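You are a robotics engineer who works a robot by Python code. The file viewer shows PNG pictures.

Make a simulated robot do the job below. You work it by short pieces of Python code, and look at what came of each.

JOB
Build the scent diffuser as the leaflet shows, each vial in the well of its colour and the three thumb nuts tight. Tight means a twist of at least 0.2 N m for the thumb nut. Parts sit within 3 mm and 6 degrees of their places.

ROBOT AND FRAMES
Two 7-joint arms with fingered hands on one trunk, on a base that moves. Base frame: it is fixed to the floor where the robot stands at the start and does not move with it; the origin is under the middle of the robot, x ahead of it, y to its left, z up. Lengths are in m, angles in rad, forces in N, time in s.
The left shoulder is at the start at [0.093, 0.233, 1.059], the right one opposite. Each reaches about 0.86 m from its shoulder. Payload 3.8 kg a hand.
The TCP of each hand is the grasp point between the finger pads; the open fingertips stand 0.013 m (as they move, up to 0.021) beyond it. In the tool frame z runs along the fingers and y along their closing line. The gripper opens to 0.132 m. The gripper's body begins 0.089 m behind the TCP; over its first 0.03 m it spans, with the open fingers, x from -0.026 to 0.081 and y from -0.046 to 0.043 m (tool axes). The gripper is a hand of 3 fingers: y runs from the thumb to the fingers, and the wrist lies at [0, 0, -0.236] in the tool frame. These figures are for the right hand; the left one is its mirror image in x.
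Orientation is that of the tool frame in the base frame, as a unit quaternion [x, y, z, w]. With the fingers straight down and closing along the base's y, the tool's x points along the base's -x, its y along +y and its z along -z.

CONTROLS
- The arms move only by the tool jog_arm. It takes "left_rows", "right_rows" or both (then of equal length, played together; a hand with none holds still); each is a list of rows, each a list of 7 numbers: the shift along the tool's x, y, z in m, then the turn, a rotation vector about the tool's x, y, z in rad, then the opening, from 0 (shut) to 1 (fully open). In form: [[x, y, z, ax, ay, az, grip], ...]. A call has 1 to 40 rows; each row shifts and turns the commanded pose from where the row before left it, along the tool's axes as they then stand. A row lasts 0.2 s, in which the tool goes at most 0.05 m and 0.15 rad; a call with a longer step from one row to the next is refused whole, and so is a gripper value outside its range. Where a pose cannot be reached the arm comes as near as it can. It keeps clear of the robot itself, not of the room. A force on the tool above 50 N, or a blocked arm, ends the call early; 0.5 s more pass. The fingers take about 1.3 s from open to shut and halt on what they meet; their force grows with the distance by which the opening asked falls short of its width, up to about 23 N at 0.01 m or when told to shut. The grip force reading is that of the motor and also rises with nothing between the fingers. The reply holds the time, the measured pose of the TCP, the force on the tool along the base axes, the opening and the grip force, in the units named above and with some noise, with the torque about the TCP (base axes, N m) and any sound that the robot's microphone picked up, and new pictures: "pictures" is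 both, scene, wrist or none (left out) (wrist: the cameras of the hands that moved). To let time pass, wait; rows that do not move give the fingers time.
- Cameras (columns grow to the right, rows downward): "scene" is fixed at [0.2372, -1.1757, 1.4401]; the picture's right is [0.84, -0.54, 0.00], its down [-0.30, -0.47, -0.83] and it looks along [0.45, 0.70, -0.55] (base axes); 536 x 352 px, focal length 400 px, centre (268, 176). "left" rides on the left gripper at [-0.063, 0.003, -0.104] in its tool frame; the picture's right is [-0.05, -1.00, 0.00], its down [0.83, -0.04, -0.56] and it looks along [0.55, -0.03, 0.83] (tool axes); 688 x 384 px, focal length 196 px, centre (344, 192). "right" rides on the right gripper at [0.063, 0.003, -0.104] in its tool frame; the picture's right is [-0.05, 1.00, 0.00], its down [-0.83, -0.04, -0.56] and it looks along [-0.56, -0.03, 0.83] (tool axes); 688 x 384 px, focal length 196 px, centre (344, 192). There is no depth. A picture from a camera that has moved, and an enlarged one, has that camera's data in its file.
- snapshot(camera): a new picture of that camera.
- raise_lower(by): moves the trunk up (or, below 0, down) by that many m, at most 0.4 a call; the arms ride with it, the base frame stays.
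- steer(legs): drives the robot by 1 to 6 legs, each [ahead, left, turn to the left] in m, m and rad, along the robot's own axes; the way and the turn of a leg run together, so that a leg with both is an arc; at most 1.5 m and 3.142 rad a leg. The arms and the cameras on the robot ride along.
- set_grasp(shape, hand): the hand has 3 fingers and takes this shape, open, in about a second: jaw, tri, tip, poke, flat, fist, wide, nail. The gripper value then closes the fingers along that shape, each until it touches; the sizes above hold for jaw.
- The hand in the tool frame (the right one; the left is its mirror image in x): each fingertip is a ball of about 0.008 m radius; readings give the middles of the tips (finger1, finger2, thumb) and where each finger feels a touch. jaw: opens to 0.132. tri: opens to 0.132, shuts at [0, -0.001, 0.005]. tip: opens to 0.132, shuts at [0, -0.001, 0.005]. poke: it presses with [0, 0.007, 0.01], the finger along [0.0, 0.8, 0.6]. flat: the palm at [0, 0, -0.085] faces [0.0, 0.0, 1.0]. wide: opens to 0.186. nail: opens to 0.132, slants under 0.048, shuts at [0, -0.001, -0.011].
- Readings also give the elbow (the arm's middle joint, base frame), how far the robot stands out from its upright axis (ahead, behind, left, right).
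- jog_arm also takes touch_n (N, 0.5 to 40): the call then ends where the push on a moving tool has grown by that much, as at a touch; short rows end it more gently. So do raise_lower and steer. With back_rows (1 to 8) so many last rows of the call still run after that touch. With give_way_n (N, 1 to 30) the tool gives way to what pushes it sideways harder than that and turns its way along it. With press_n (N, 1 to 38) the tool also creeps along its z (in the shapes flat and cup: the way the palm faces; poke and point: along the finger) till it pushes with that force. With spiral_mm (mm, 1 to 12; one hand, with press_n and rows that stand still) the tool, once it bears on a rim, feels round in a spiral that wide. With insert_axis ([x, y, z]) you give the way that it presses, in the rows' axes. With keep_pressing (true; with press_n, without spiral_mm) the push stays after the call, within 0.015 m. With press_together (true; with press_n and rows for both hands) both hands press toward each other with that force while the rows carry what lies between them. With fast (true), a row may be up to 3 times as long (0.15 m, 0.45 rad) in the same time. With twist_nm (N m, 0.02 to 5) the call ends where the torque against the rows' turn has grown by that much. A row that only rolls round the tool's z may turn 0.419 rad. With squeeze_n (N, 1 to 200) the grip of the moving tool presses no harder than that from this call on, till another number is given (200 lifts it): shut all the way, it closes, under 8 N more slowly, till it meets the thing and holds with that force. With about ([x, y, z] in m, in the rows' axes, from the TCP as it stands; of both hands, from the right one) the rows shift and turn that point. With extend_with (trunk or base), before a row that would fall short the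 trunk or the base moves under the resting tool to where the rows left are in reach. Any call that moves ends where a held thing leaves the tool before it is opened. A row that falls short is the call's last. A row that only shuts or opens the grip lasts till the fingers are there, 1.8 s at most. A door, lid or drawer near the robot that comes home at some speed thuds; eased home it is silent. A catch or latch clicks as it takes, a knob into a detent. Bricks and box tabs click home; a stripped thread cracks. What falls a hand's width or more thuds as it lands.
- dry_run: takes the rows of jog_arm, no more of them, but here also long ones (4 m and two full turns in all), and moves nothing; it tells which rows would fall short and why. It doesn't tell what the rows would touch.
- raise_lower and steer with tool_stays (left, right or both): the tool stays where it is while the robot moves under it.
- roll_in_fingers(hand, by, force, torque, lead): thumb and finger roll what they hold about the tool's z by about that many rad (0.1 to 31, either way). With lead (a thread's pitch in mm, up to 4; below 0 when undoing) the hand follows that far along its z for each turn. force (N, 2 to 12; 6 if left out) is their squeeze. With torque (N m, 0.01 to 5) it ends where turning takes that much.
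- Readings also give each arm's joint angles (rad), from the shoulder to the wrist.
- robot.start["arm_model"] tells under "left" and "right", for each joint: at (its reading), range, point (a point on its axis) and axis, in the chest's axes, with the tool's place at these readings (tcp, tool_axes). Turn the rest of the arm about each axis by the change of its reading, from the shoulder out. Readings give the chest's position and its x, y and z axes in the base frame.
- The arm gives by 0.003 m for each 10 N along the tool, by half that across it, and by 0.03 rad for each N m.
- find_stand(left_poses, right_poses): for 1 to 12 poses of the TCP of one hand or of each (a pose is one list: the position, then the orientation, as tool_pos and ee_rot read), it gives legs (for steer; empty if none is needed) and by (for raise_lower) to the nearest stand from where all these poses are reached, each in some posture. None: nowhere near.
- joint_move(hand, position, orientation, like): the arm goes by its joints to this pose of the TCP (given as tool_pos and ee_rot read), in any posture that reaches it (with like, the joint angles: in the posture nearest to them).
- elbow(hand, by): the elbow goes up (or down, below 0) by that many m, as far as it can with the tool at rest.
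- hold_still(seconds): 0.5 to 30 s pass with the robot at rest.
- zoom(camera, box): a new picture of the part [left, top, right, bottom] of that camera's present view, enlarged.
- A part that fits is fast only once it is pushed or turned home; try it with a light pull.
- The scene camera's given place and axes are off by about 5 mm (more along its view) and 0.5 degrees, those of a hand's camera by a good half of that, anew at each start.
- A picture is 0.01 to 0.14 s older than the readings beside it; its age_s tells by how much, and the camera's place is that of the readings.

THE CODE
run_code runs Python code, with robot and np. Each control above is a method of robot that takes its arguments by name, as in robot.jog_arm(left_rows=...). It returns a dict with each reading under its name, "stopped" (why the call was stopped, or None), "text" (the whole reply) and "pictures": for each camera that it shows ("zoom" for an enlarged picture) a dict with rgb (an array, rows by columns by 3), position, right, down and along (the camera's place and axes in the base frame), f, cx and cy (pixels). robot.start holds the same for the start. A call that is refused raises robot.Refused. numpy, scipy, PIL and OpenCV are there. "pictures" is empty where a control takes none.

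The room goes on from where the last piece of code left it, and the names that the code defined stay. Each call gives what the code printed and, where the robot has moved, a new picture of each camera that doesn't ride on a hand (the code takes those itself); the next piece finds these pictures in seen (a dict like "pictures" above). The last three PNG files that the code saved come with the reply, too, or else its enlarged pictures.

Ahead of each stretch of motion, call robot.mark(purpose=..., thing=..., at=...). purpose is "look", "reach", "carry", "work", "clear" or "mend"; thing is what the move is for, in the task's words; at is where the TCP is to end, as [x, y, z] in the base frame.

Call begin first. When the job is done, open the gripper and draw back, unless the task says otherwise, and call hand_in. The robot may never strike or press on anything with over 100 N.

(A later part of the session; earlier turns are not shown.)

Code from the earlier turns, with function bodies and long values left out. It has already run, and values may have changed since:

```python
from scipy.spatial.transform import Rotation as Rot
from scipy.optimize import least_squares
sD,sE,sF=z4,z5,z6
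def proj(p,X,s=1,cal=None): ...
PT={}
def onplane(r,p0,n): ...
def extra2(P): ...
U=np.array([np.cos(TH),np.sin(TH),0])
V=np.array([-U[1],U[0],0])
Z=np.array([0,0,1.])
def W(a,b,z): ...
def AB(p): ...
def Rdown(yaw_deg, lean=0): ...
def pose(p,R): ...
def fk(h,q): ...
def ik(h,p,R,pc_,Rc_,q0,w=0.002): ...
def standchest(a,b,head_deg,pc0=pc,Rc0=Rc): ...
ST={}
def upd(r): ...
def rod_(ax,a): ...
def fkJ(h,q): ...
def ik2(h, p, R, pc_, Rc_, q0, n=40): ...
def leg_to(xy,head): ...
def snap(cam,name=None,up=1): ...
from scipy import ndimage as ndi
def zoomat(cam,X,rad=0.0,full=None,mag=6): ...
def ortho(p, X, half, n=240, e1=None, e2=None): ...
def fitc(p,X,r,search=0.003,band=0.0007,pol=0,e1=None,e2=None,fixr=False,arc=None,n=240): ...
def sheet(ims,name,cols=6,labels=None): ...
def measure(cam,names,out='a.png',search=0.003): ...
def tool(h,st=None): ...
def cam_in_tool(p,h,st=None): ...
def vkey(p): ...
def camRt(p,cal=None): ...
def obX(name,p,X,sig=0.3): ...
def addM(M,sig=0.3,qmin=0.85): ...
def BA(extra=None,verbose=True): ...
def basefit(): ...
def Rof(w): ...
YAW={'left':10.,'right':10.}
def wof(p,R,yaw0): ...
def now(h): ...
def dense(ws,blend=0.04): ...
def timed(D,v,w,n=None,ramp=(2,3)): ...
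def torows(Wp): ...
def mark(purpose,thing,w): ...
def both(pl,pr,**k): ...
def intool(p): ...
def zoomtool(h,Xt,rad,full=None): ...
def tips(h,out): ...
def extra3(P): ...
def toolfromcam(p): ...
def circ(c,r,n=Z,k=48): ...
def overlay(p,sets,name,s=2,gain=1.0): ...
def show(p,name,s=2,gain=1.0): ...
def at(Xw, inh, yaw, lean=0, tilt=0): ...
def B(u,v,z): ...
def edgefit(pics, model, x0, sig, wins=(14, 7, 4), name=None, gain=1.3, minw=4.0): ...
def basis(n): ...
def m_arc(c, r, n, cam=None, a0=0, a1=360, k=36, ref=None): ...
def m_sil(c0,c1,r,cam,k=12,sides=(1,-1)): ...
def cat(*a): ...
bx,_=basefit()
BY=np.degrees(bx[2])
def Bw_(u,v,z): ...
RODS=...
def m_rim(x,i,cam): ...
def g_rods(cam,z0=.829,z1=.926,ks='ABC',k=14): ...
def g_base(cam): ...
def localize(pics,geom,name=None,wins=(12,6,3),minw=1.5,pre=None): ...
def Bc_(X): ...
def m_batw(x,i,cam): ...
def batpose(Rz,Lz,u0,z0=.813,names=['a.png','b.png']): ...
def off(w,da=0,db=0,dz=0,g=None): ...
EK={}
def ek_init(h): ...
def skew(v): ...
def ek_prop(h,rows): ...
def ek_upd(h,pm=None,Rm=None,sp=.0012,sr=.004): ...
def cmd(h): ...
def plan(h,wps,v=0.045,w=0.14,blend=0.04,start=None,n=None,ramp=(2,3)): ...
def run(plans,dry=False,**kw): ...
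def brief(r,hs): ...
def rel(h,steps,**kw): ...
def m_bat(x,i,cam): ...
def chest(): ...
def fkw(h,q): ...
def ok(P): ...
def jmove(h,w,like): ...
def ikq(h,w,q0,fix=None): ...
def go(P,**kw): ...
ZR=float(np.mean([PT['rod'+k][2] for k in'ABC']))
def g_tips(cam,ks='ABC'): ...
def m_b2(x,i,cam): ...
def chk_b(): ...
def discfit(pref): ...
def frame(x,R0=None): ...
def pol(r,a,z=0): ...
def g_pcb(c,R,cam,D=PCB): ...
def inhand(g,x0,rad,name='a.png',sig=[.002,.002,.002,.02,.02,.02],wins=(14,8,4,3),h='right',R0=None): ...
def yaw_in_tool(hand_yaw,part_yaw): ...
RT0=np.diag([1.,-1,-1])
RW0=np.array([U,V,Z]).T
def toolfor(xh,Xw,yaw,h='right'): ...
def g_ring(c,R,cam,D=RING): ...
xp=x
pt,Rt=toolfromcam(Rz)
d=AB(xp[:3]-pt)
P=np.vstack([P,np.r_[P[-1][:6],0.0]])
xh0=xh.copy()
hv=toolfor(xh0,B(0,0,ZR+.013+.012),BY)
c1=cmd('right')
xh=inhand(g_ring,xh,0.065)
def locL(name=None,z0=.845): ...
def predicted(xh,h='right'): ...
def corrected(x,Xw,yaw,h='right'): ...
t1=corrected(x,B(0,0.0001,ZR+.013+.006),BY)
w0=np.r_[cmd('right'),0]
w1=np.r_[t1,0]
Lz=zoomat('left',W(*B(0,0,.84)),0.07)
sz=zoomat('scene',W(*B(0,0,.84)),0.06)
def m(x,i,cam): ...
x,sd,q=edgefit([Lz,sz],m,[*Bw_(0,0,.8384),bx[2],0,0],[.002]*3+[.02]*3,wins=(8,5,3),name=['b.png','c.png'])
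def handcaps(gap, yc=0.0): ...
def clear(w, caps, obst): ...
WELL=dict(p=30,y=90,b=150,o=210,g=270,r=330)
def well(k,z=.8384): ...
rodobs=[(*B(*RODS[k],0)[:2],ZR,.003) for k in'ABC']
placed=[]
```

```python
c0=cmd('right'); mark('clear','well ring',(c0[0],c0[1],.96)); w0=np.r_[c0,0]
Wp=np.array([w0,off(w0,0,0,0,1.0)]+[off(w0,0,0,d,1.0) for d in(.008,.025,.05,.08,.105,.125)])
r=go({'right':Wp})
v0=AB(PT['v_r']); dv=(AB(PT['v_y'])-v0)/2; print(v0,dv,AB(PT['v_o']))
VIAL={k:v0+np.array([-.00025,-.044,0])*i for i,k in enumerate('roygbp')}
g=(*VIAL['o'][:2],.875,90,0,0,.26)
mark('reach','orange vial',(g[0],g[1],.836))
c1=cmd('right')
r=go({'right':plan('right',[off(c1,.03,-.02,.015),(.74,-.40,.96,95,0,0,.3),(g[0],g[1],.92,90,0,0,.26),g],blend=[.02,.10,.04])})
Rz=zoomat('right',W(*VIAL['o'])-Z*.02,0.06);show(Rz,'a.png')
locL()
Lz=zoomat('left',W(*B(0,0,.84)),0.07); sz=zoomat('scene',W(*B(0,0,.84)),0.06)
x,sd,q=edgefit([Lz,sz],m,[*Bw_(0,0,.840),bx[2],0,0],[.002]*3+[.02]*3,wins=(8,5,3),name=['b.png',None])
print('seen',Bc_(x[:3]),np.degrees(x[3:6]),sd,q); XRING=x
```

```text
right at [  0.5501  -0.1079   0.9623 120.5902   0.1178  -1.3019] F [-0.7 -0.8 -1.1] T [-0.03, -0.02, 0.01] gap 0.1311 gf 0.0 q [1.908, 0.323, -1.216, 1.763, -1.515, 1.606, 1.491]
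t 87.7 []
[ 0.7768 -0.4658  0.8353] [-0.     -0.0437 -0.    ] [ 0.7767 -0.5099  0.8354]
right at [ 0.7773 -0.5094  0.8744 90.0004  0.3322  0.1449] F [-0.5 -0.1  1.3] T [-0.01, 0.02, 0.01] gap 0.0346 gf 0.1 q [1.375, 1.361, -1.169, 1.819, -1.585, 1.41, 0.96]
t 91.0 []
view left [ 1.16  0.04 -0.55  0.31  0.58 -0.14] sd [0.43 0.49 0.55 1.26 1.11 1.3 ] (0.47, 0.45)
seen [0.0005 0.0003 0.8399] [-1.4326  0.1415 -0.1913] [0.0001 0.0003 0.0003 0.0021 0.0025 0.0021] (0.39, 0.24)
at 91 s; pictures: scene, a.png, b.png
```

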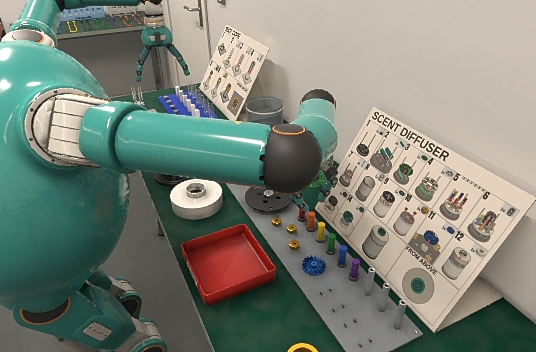

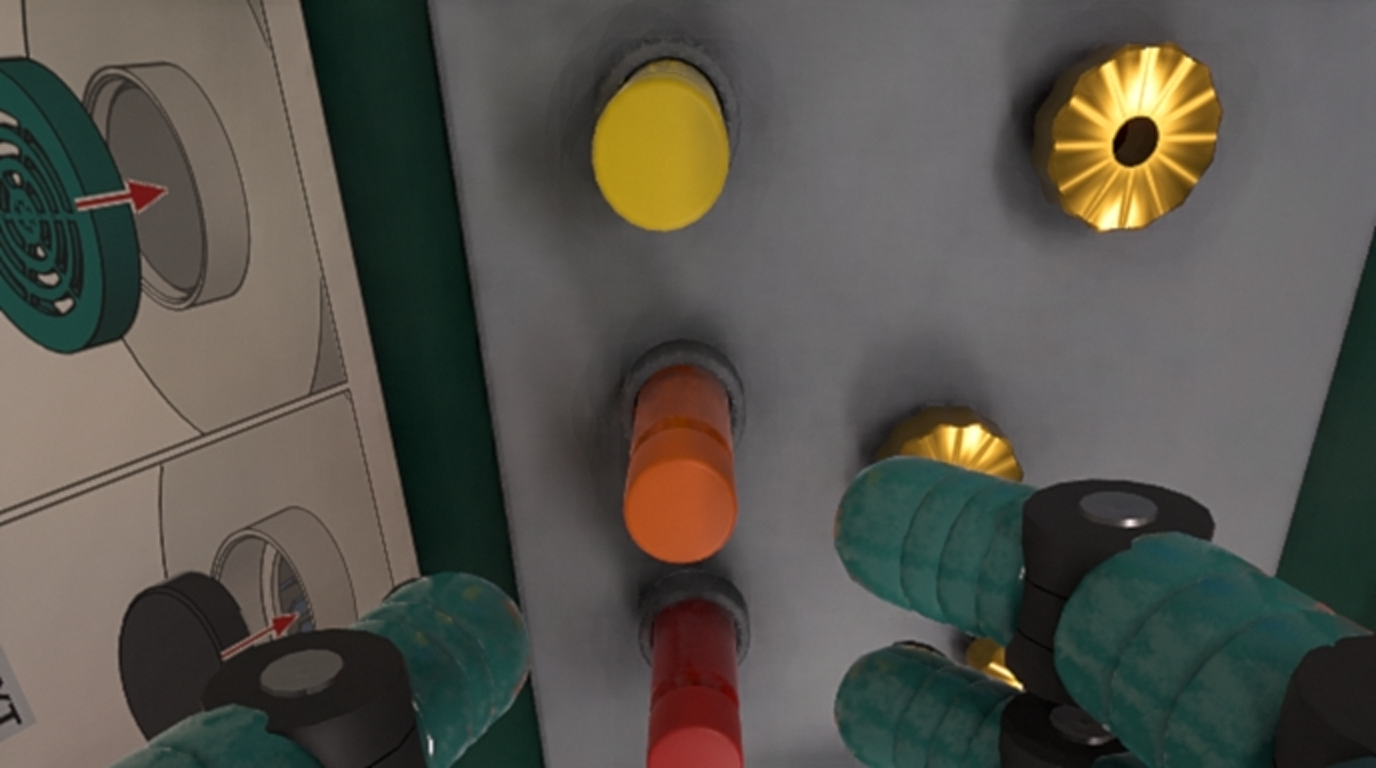

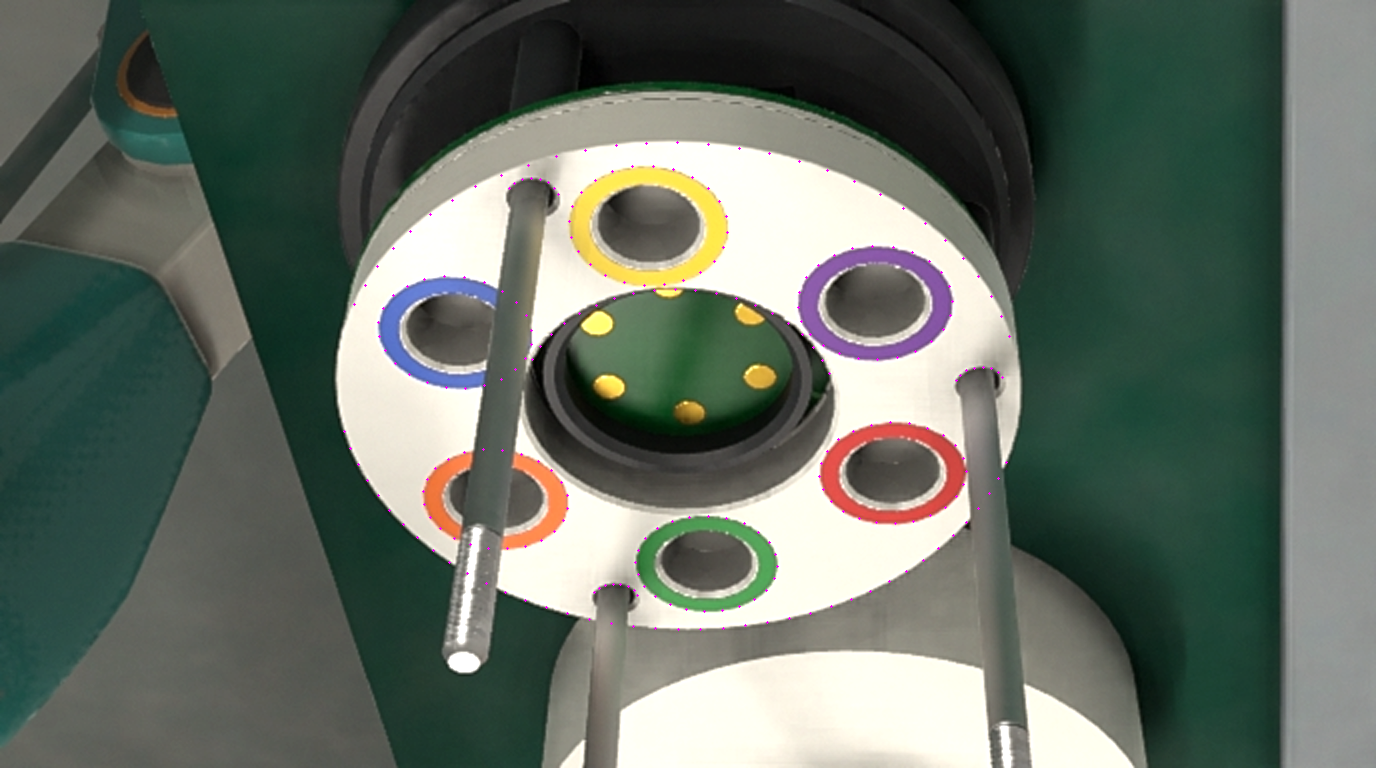

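```python
VD=dict(rc=.0075,rb=.007,hc=.014,L=.049)
def g_vial(top,n,cam,D=VD,z1=.038,bottom=False):
    parts=[m_arc(top-n*.0004,D['rc'],n,cam,100,260,k=20),m_sil(top-n*.002,top-n*.012,D['rc'],cam,6),m_sil(top-n*.019,top-n*z1,D['rb'],cam,10)]
    if bottom: parts.append(m_arc(top-n*(D['L']-.0005),D['rb']-.0002,n,cam,-65,65,k=16))
    return cat(*parts)
def m(x,i,cam): return g_vial(x[:3]+(np.r_[x[5:7],0] if i==1 else 0),Z,cam,dict(rc=x[3],rb=x[4]))
x,sd,q=edgefit([Rz,sD],m,[*W(*VIAL['o']),.0075,.007,0,0],[.002,.002,.0004,.0005,.0005,.001,.001],wins=(10,5,3),name=['a.png','b.png'])
print(AB(x[:3]),x[3:],sd,q); VD.update(rc=x[3],rb=x[4])
pt,Rt=toolfromcam(Rz);print(wof(pt,Rt,90),cmd('right'),'rel',AB(x[:3]-pt)); xp=x
```

```text
[ 0.7756 -0.5097  0.8355] [0.008  0.0079 0.0013 0.0002] [0.0001 0.0002 0.0004 0.0001 0.0001 0.0004 0.0004] (0.96, 0.25)
[ 0.7748 -0.5087  0.875  90.0505  0.1582  0.1694] [ 0.7768 -0.5097  0.8748 90.008   0.0155  0.0015] rel [ 0.0008 -0.001  -0.0395]
at 91 s; pictures: a.png, b.png
```

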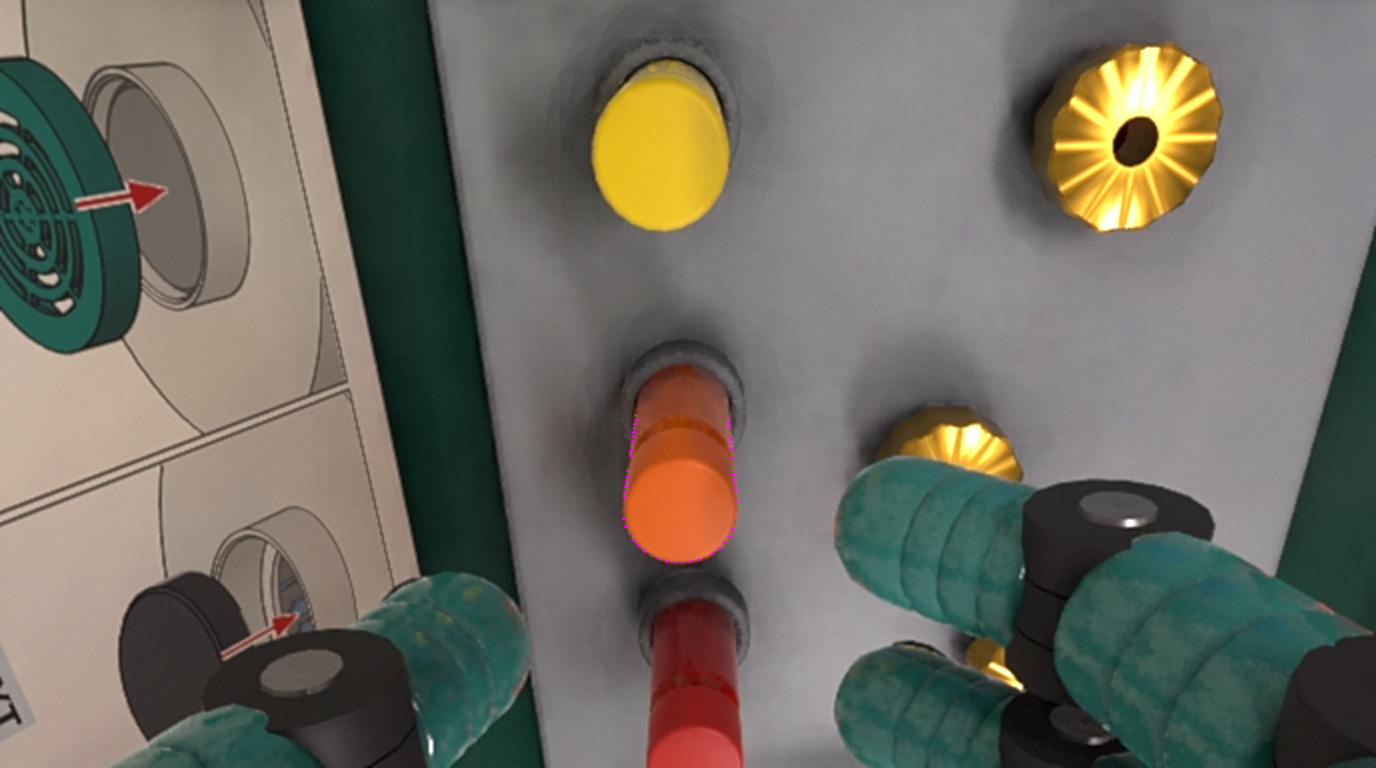

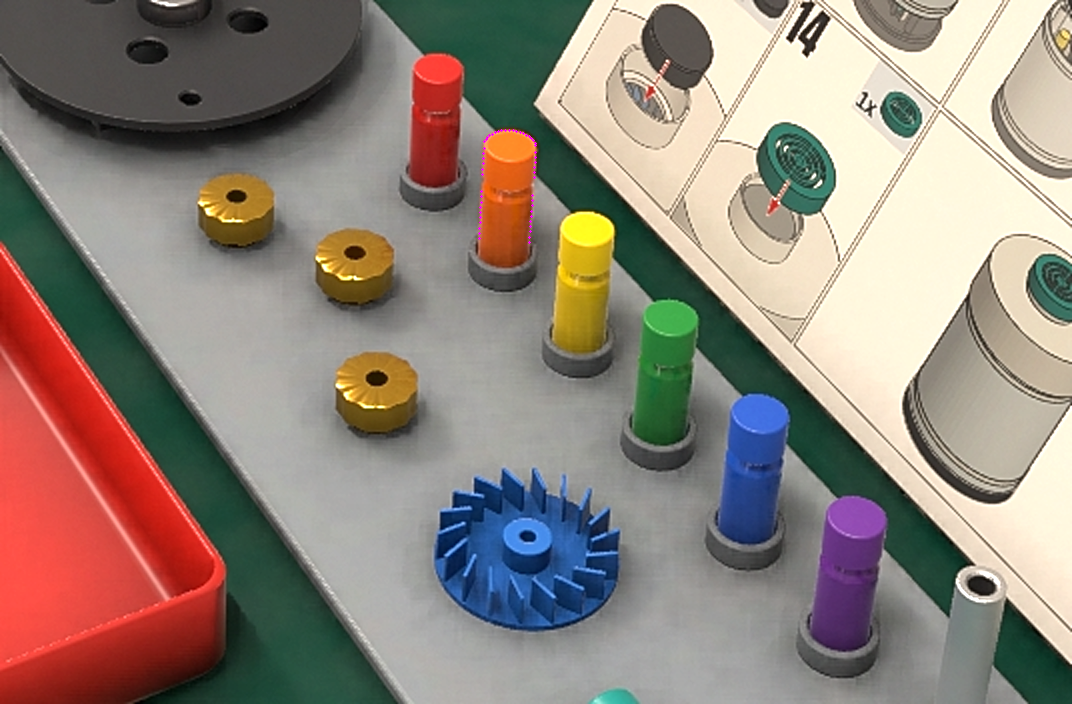

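```python
c1=cmd('right'); d=AB(xp[:3]-pt)
P=plan('right',[off(c1,d[0]+.0028,d[1],d[2]-.002,0.22)],v=.018)
P=np.vstack([P,np.r_[P[-1][:6],0.0]])
r=go({'right':P},squeeze_n=6); print(r['right_fingertips'])
def vial_in_hand(x0=[0,.0028,-.002,0,0],bottom=False,name='a.png',L=None):
    p=zoomtool('right',[0,.003,.02],0.03)
    def m(x,i,cam):
        n=np.array([x[3],x[4],-1.]);n/=np.linalg.norm(n); return g_vial(x[:3],n,cam,z1=.044 if bottom else .038,bottom=bottom)
    x,sd,q=edgefit([p],m,x0,[.001,.001,.0006,.03,.03],wins=(10,5,3),name=[name]); print('vial in hand',x[:3],np.degrees(x[3:]).round(2),'sd',sd*1000,q); return x
xv=vial_in_hand()
```

```text
right at [ 0.7804 -0.5103  0.8351 90.0004  0.3322  0.1449] F [0.2 0.3 0.1] T [0.01, 0.03, 0.01] gap 0.0039 gf 4.6 q [1.316, 1.318, -1.194, 1.777, -1.644, 1.344, 0.948]
t 93.6 ['right_touch: [[0.0061, 0.0052, 0.0064], [-0.007, 0.0071, 0.0065], [-0.0006, -0.0062, 0.005]]']
[[0.0116, 0.0092, 0.0057], [-0.0118, 0.0111, 0.0061], [-0.0009, -0.0123, 0.0053]]
vial in hand [ 0.      0.0015 -0.0015] [ 1.06 -0.59] sd [ 0.3882  0.0858  0.4729 19.973   4.6367] (0.67, 0.27)
at 94 s; pictures: scene, a.png
```

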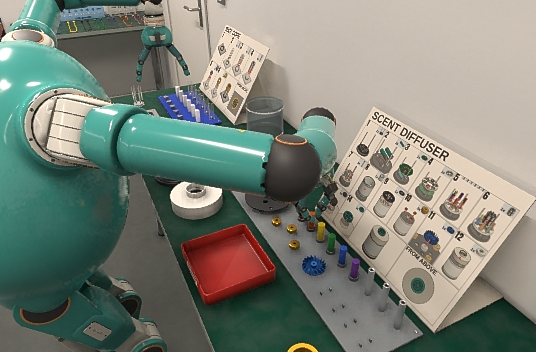

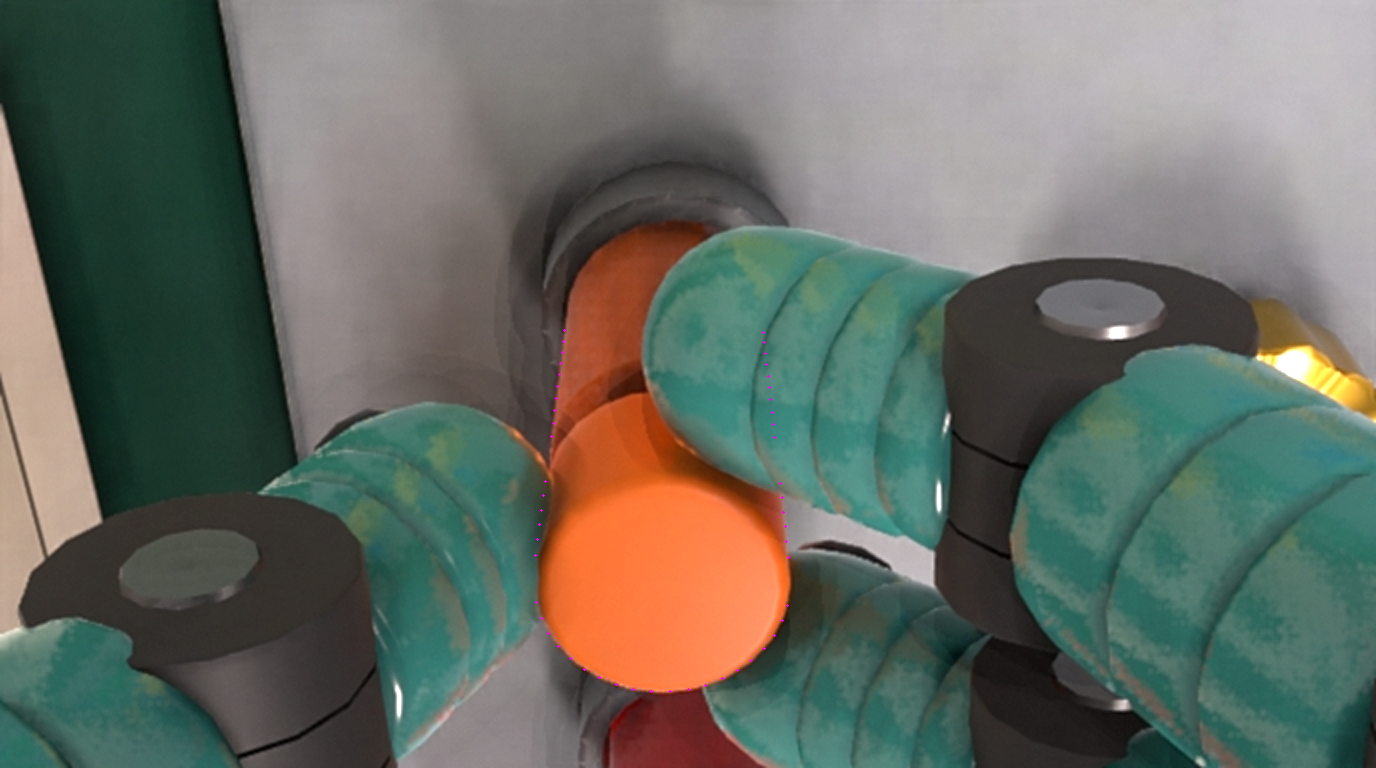

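```python
OCC=[]
def seg_dist(c,P,a,b):
    # least distance between the sight lines c->P (stopping 3 mm short) and the segment a-b
    t=np.linspace(0,1,9)[:,None]; Q=a+(b-a)*t; d=P-c; L=np.linalg.norm(d,axis=1); d=d/L[:,None]
    s=np.clip((Q-c)@d.T,0,L-0.003); return np.linalg.norm(c+s[...,None]*d[None]-Q[:,None],axis=-1).min(0)
def visible(P,c):
    v=np.ones(len(P),bool)
    for a,b,r in OCC:
        n=max(1,int(np.linalg.norm(b-a)/(6*r))+1)
        for k in range(n): v&=seg_dist(c,P,a+(b-a)*k/n,a+(b-a)*(k+1)/n)>r
    return v
def occ_hand(h='right',pose=None):
    pt,Rt=pose or EK[h][:2]; T=np.array(ST[h+'_fingertips']); gap=(T[0,1]+T[1,1])/2-T[2,1]-.017; out=[]
    for p0,p1,r in handcaps(max(gap,0.002)): out.append((pt+Rt@p0,pt+Rt@p1,r+.0005))
    for y in(-.02,.02): out.append((pt+Rt@[0,y,-.112],pt+Rt@[0,y,-.2],.028))
    return out
def edgefit(pics,model,x0,sig,wins=(14,7,4),name=None,gain=1.3,minw=4.0):
    x=np.array(x0,float); x0=x.copy(); sig=np.array(sig,float)
    F=[ndi.gaussian_filter(np.asarray(p['rgb']).astype(float),(0.9,0.9,0)) for p in pics]; C=[camRt(p)[1] for p in pics]
    for win in wins:
        E=[];VS=[]
        for i,p in enumerate(pics):
            P,N,T_=model(x,i,C[i]); u=proj(p,P); vis=visible(P,C[i])
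            t=proj(p,P+T_*1e-4)-u; t/=np.linalg.norm(t,axis=1)[:,None]+1e-12; n=np.stack([t[:,1],-t[:,0]],1)
            s=np.arange(-win,win+.01,0.25); Q=u[:,None]+s[None,:,None]*n[:,None]
            I=np.stack([ndi.map_coordinates(F[i][...,k],[Q[...,1],Q[...,0]],order=3,mode='nearest') for k in range(3)],-1)
            g=np.linalg.norm(np.gradient(I,0.25,axis=1),axis=-1); j=(g*np.exp(-0.5*(s/win)**2)).argmax(1)
            for _ in range(8):
                jj=np.clip(j,1,len(s)-2); k=np.arange(len(j)); j=jj+(g[k,jj+1]>g[k,jj]).astype(int)-(g[k,jj-1]>g[k,jj]).astype(int)
            j=np.clip(j,0,len(s)-1); h,w=F[i].shape[:2]; vis&=(u[:,0]>2)&(u[:,0]<w-3)&(u[:,1]>2)&(u[:,1]<h-3)
            E.append((u+s[j][:,None]*n,n,vis&(g[np.arange(len(j)),j]>minw)&(j>0)&(j<len(s)-1))); VS.append(vis)
        def f(x): return np.concatenate([(((proj(p,model(x,i,C[i])[0])-E[i][0])*E[i][1]).sum(1))[E[i][2]] for i,p in enumerate(pics)])
        def g_(x):
            r=f(x); k=max(0.6,win/6); return np.r_[np.sign(r)*k*np.sqrt(np.log1p((r/k)**2))/1.5,(x-x0)/sig]
        sol=least_squares(g_,x,x_scale=sig); x=sol.x
    r=f(x); sd=np.sqrt(np.diag(np.linalg.inv(sol.jac.T@sol.jac)))
    if name:
        for i,p in enumerate(pics):
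            if name[i]: overlay(p,[model(x,i,C[i])[0][VS[i]]],name[i],gain=gain)
    return x,sd,(round(float((np.abs(r)<0.8).sum()/max(1,sum(v.sum() for v in VS))),2),round(float(np.median(np.abs(r))),2),[int(v.sum()) for v in VS])
XRING=np.r_[Bw_(.0004,.0003,.840),np.radians(-1.41),0,0]; ZW=.840
def wellW(k): c,R=frame(XRING); return c+R@pol(.041,WELL[k])
PLACED=[]; ZV=.878
def occ_static(): return [(wellW(k),wellW(k)+Z*(ZV-ZW-.004),.0085) for k in PLACED]
def g_scene(c): return cat(g_ring(*frame(XRING),c),m_arc(XRING[:3],.0585,Z,c,-70,70,k=30),g_rods(c,.845,.912),g_tips(c))
def loc(cam,name=None,extra=[]):
    global OCC
    OCC=occ_hand()+occ_static()+extra
    p=zoomat(cam,Bw_(0,0,.87 if cam=='left' else .85),0.085 if cam=='left' else .075); localize([p],lambda c,i:g_scene(c),name=[name],wins=(14,8,4,3)); return p
VY=dict(o=100,b=75,y=182,p=125,r=72,g=205)
def vial_carry(k,xv):
    yw=VY[k]; wl=AB(wellW(k)); inh=np.array([xv[0],xv[1],xv[2]+.049]); hv=at((wl[0],wl[1],ZW+.011),inh,yw)
    mark('carry',NAME[k]+' vial',(hv[0],hv[1],.878)); c1=cmd('right')
    return go({'right':plan('right',[off(c1,0,0,.07),(.72,max(c1[1]+.12,-.42),.99,(90+yw)/2,0,0),(hv[0]+.006,hv[1]-.012,1.01,yw,0,0),off(hv,dz=.05),hv],blend=[.045,.10,.03,.01],ramp=(3,4))})
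NAME=dict(o='orange',b='blue',y='yellow',p='purple',r='red',g='green')
def vial_measure(k,xv,L=None):
    global OCC
    pt,Rt=EK['right'][:2]; top=pt+Rt@xv[:3]; me=[(top,top-Z*.045,.0085)]
    loc('left',extra=me); Rz0=loc('right',extra=me); pt,Rt=toolfromcam(Rz0); top=pt+Rt@xv[:3]; n0=Rt@np.array([xv[3],xv[4],-1.])
    OCC=occ_hand(pose=(pt,Rt))+occ_static()+[(Bw_(*RODS[j],.84),Bw_(*RODS[j],ZR),.0035) for j in'ABC']
    pics=[zoomat('right',top-Z*.025,.03),zoomat('left',top-Z*.025,.035),zoomat('scene',top-Z*.025,.035)]
    def m(x,i,cam):
        n=Z+x[3]*U+x[4]*V;n/=np.linalg.norm(n); return g_vial(x[:3]+n*x[5],n,cam,{**VD,'L':x[5]},z1=.045,bottom=True)
    x,sd,q=edgefit(pics[:2],m,[*(top-n0*VD['L']),n0@U,n0@V,VD['L']],[.0015,.0015,.001,.03,.03,.001 if L is None else 1e-5],wins=(8,5,3),name=['a.png','b.png'])
    OCC=[]; overlay(pics[2],[m(x,2,camRt(pics[2])[1])[0]],'c.png',gain=1.3)
    print('bottom - well',AB(x[:3]-wellW(k)),'tilt',np.degrees(x[3:5]).round(2),'L',x[5].round(4),'sd',(sd*1000).round(2),q,'in hand',(x[:3]-pt)@Rt); return x
r=vial_carry('o',xv); xw=vial_measure('o',xv)
```

```text
right at [ 0.5149 -0.1257  0.8993 99.8102 -0.0054  0.162 ] F [ 0.4  0.2 -1. ] T [-0.02, 0.02, 0.05] gap 0.0045 gf 3.9 q [1.857, 0.295, -1.358, 1.887, -1.604, 1.506, 1.988]
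t 97.6 ['right_touch: [[0.0062, 0.0055, 0.0052], [-0.0072, 0.0073, 0.0062], [-0.0011, -0.0063, 0.0046]]']
view left [ 1.12  0.59 -0.33  1.22  0.49 -0.03] sd [0.38 0.39 0.4  0.99 0.94 1.02] (0.79, 0.26, [349])
view right [-1.37  0.48  1.92 -1.79 -0.29 -0.72] sd [0.14 0.15 0.16 0.97 0.93 0.98] (0.77, 0.25, [274])
bottom - well [0.0002 0.0005 0.0109] tilt [-1.73  0.36] L 0.0496 sd [0.1  0.13 0.28 3.02 4.03 0.31] (0.83, 0.28, [47, 46]) in hand [-0.      0.0008  0.0482]
at 98 s; pictures: scene, a.png, b.png, c.png
```

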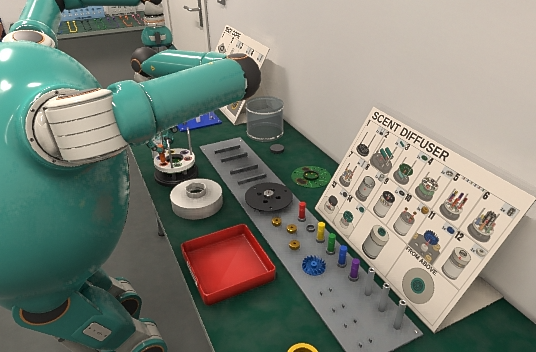

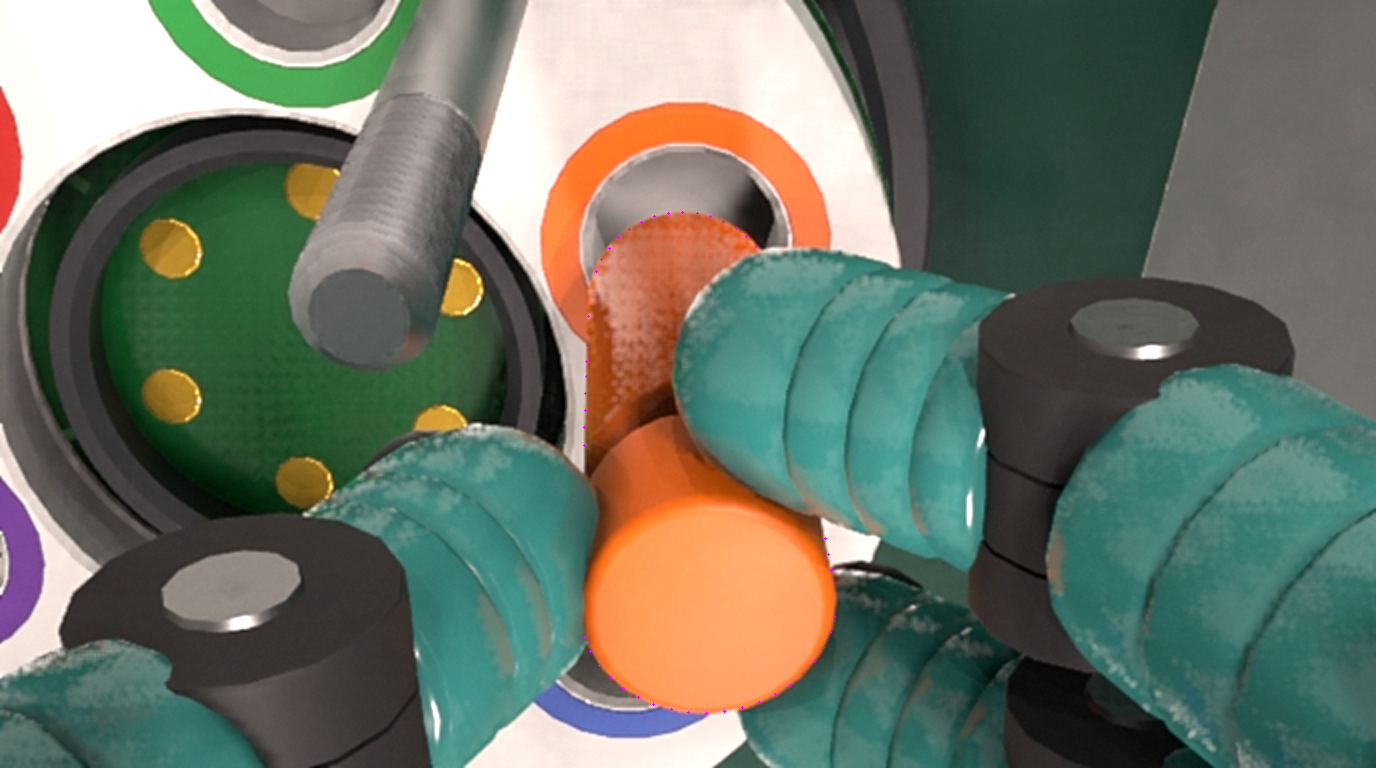

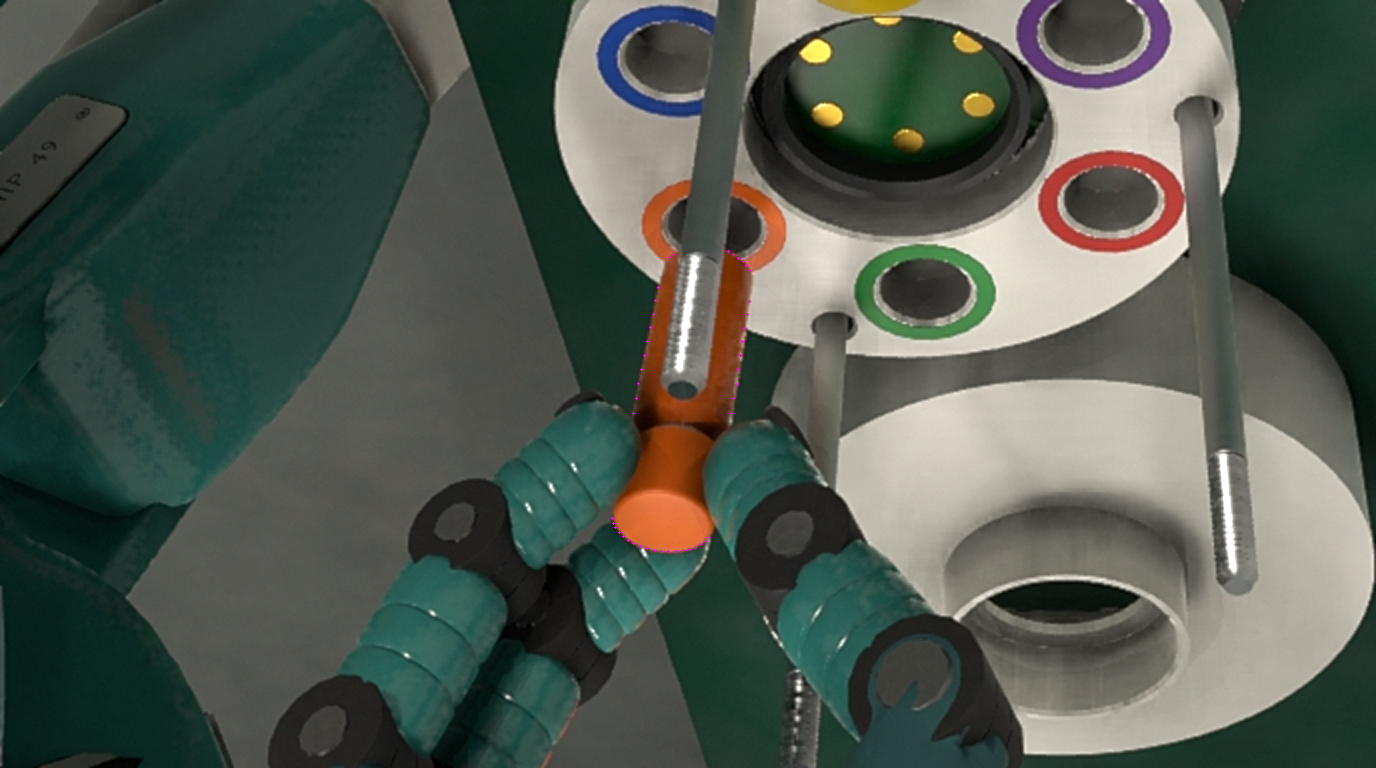

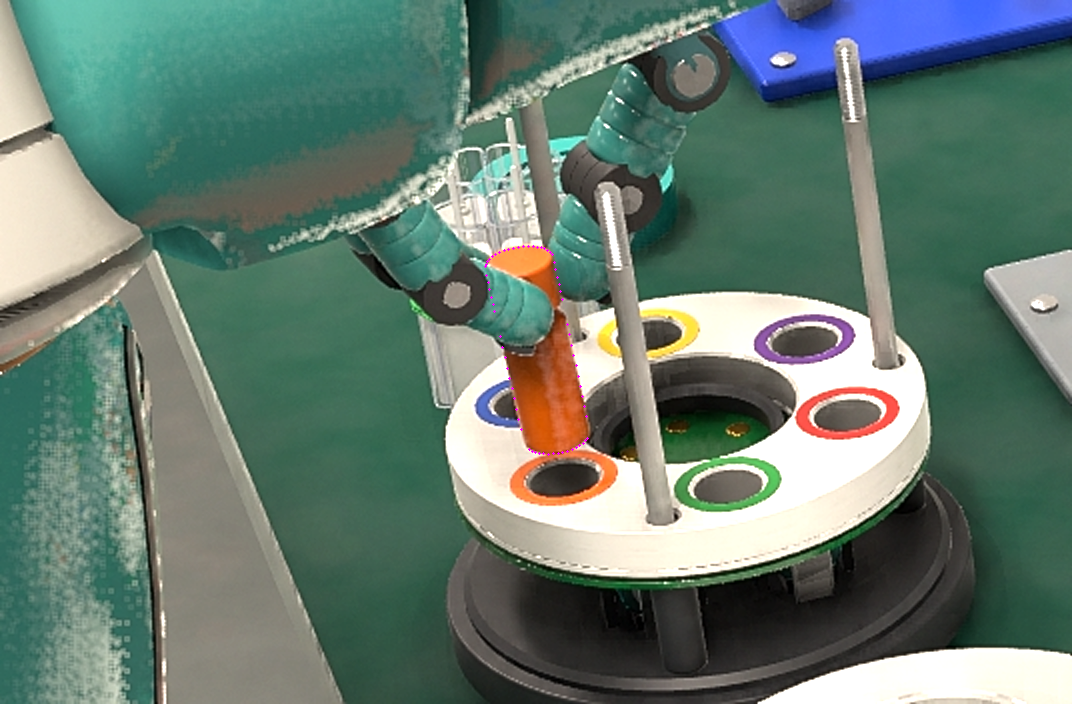

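```python
VD['L']=.0497
def align(bottom,n,target,h='right'):
    n=n/np.linalg.norm(n); D=Rot.from_rotvec(np.cross(n,Z)/max(np.linalg.norm(np.cross(n,Z)),1e-9)*np.arccos(min(1,n@Z))).as_matrix(); pt,Rt=EK[h][:2]
    return wof(target+D@(pt-bottom),D@Rt,YAW[h])
def vial_insert(k,x):
    t1=align(x[:3],Z+x[3]*U+x[4]*V,wellW(k)+Z*.004); w0=np.r_[cmd('right'),0]; w1=np.r_[t1,0]
    r=go({'right':np.array([w0,(w0+w1)/2,w1]+[off(w1,0,0,-d) for d in(.003,.006,.009,.012,.014,.016,.018,.020)])},touch_n=2.5)
    print('sank to',(cmd('right')[2]-t1[2]+.004).round(4)); return r
def vial_check(k,held=True):
    global OCC
    top=wellW(k)+Z*(ZV-ZW); me=[(top,top-Z*.04,.0085)]
    if held: loc('left',extra=me); Rz0=loc('right',extra=me); OCC=occ_hand(pose=toolfromcam(Rz0))
    else: loc('left',extra=me); OCC=[]
    OCC+=[o for o,j in zip(occ_static(),PLACED) if j!=k]+[(Bw_(*RODS[j],.84),Bw_(*RODS[j],ZR),.0035) for j in'ABC']
    pics=[zoomat('left',top-Z*.02,.035),zoomat('right' if held else 'scene',top-Z*.02,.03)]
    def m(x,i,cam):
        n=Z+x[3]*U+x[4]*V;n/=np.linalg.norm(n); return g_vial(x[:3],n,cam,z1=.033)
    x,sd,q=edgefit(pics,m,[*top,0,0],[.001,.001,.003,.02,.02],wins=(10,5,3),name=['b.png','a.png']); OCC=[]
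    print(k,'top - well',AB(x[:3]-wellW(k)),'tilt',np.degrees(x[3:5]).round(2),q); return x
r=vial_insert('o',xw); x=vial_check('o')
```

```text
right at [ 0.5174 -0.1264  0.8776 99.8186 -1.7658 -0.5455] F [0.4 0.2 0.3] T [0.0, 0.01, -0.01] gap 0.0062 gf 5.4 q [1.808, 0.297, -1.384, 1.866, -1.63, 1.47, 1.955]
t 100.0 ['right_touch: [[0.0058, 0.0057, 0.0054], [-0.0071, 0.0081, 0.0047], [-0.001, -0.0065, 0.0042]]', "stopped in row 10 (right hand): the force on the tool changed by as much as was asked; the commanded pose now lies on the row's line, as far along as the tool got"]
sank to -0.0101
view left [ 1.11  0.4  -0.36  0.96  0.56 -0.14] sd [0.38 0.38 0.39 0.95 0.95 0.99] (0.76, 0.26, [339])
view right [-0.97 -0.2   0.16 -1.2  -0.36  0.59] sd [0.12 0.13 0.2  0.92 0.94 1.01] (0.79, 0.25, [266])
o top - well [0.0008 0.0004 0.0389] tilt [ 1.01 -0.31] (0.91, 0.28, [36, 32])
at 100 s; pictures: scene, b.png, a.png
```

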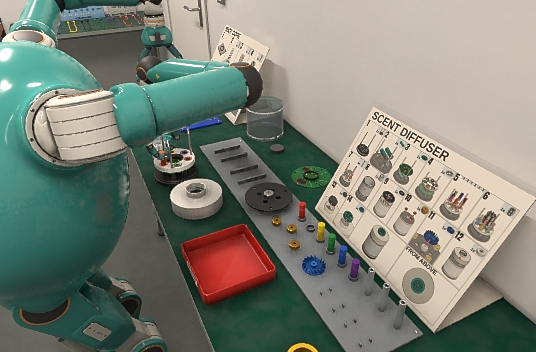

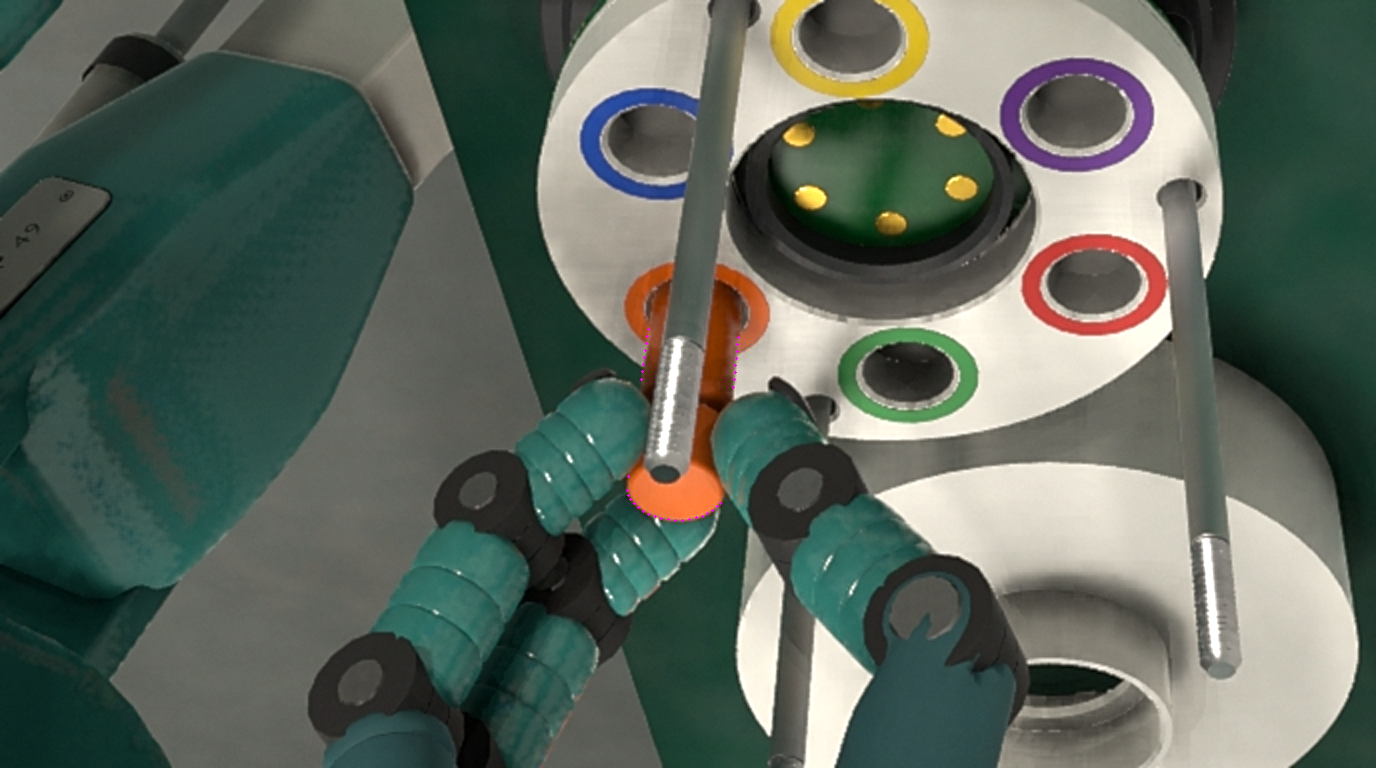

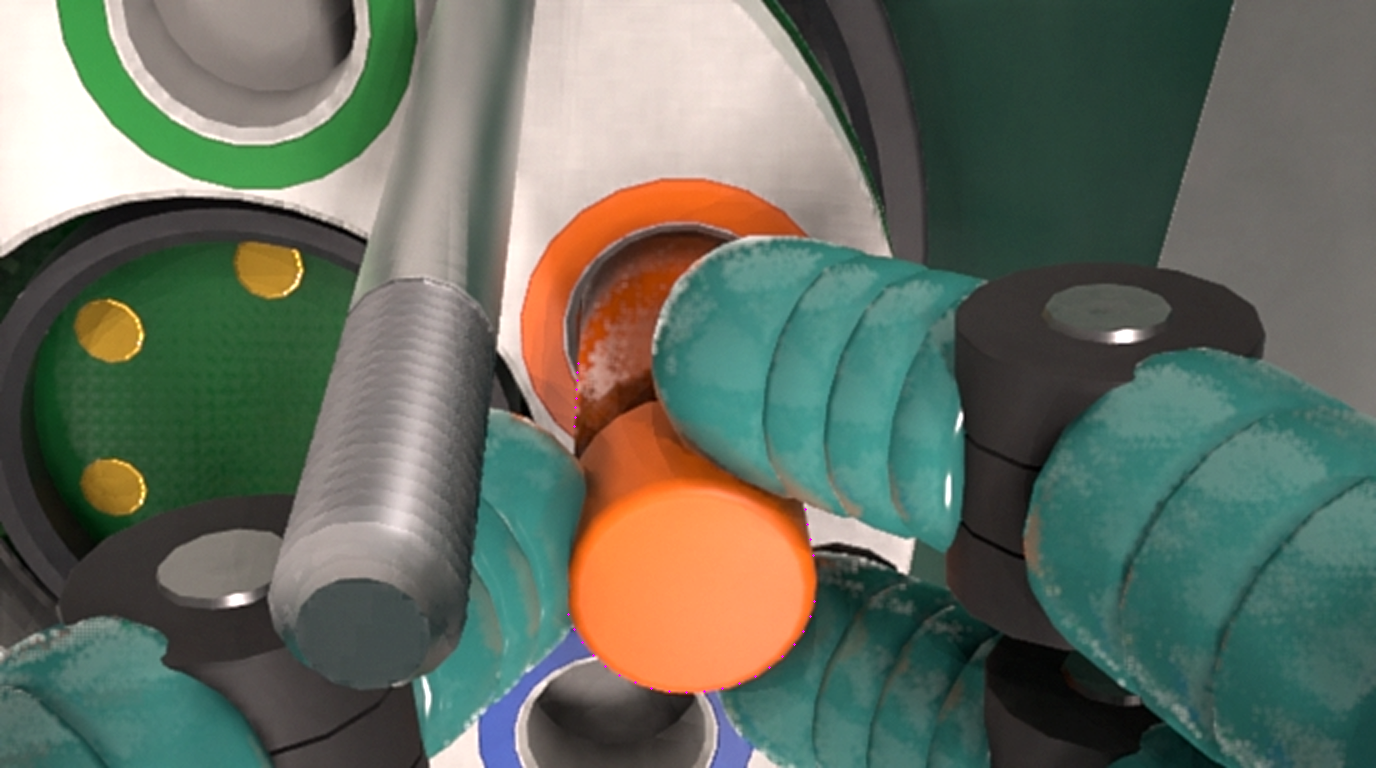

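```python
p=zoomat('right',wellW('g'),0.016)
overlay(p,[circ(wellW('g')-Z*.011,.0084),circ(wellW('g')-Z*.013,.0084),circ(wellW('g')-Z*.001,.0084)],'c.png',gain=1.0)
```

```text
at 100 s; pictures: c.png
```

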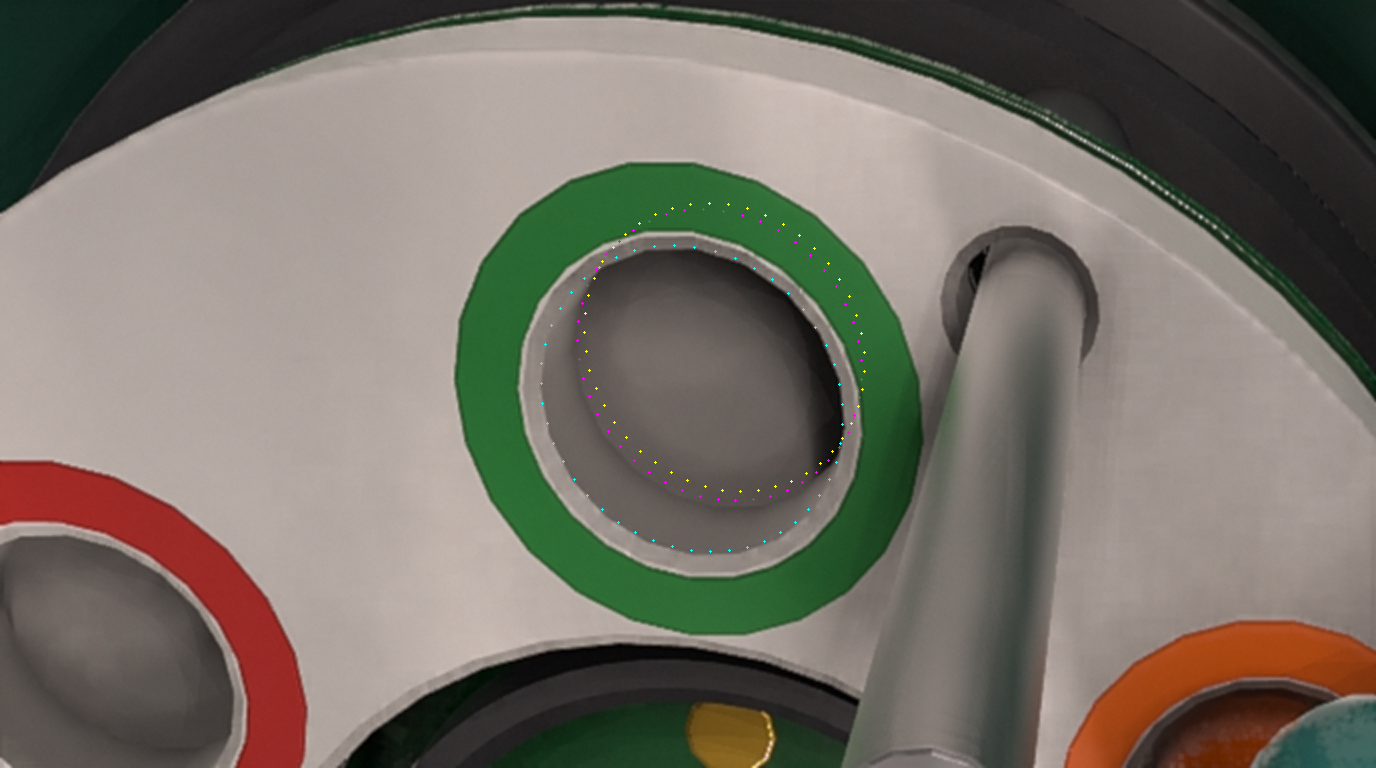

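```python
ZV=ZW+.039
def release_and_reach(k,nxt,thing,via=None,g=.15,gn=.24):
    PLACED.append(k); c0=cmd('right'); w0=np.r_[c0,0]; mark('clear',NAME[k]+' vial',(c0[0],c0[1],.95))
    r=go({'right':np.array([w0,off(w0,0,0,0,g)]+[off(w0,0,0,d,g) for d in(.008,.025,.05,.075)])})
    if nxt is None: return
    mark('reach',thing,nxt); c1=cmd('right')
    return go({'right':plan('right',[off(c1,.02,-.015,.02),(.73,max(nxt[1]+.12,-.42),.965,(c1[3]+nxt[3])/2,0,0,gn),(nxt[0],nxt[1],nxt[2]+.06,*nxt[3:6],gn),(*nxt[:6],gn)],blend=[.02,.10,.035],ramp=(2,4))})
def vpose(k): return (VIAL[k][0]+.002,VIAL[k][1],.8337,90,0,0)
def vial_grip():
    global OCC
    OCC=occ_hand(pose=(np.zeros(3),np.eye(3))); xv=vial_in_hand([0,.002,-.0017,0,0],name='a.png',upright=True)
    R=Rof(cmd('right')); d=AB(R@np.array([xv[0],xv[1]-.002,0]))
    r=rel('right',[[d[0],d[1],0,0,.17],[0,0,0,0,0]],squeeze_n=6)
    OCC=occ_hand(pose=(np.zeros(3),np.eye(3))); xv=vial_in_hand([0,.002,-.0017,0,0],name='a.png',upright=True); OCC=[]
    assert len(r.get('right_touch',[]))>=3 and r['right_finger_force']>2.5
    return xv
def vial_in_hand(x0=[0,.002,-.002,0,0],name='a.png',upright=False):
    p=zoomtool('right',[0,.003,.02],0.03)
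    def m(x,i,cam):
        n=np.array([x[3],x[4],-1.]);n/=np.linalg.norm(n); return g_vial(x[:3],n,cam,z1=.038)
    x,sd,q=edgefit([p],m,x0,[.002,.002,.0005]+[.005 if upright else .03]*2,wins=(24,12,5,3),name=[name]); print('vial in hand',x[:3],np.degrees(x[3:]).round(2),q); return x
r=release_and_reach('o',vpose('b'),'blue vial')
x=vial_check('o',held=False)
xv=vial_grip()
```

```text
right at [ 0.517  -0.1259  0.9515 99.8211 -1.7604 -0.7075] F [-0.   1.2 -0.8] T [0.0, -0.01, 0.02] gap 0.0187 gf 0.0 q [1.916, 0.337, -1.253, 1.88, -1.482, 1.562, 1.957]
t 102.3 []
right at [ 0.781  -0.641   0.8338 90.2469 -0.0081 -0.1618] F [-0.5  0.6 -0.6] T [0.0, -0.02, -0.02] gap 0.0309 gf 0.0 q [1.265, 1.581, -1.251, 1.695, -1.494, 1.213, 0.595]
t 106.3 []
view left [ 1.09  0.44 -0.2   0.94  0.84 -0.09] sd [0.37 0.38 0.38 0.96 0.94 0.96] (0.8, 0.26, [361])
o top - well [ 0.0001 -0.0002  0.0384] tilt [0.13 0.13] (0.5, 0.25, [52, 52])
vial in hand [ 0.0018  0.0042 -0.0015] [-0.03 -0.06] (0.88, 0.28, [52])
right at [ 0.7779 -0.643   0.8342 90.2469 -0.0081 -0.1618] F [-0.6 -0.3 -0.5] T [0.0, -0.01, 0.03] gap 0.0051 gf 3.8 q [1.258, 1.592, -1.251, 1.702, -1.492, 1.208, 0.592]
t 108.0 ['right_touch: [[0.0059, 0.0056, 0.0045], [-0.0074, 0.0086, 0.004], [-0.0023, -0.0053, 0.0046]]']
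vial in hand [-0.0016  0.003  -0.0017] [0.01 0.02] (0.61, 0.27, [33])
at 108 s; pictures: scene, b.png, a.png
```

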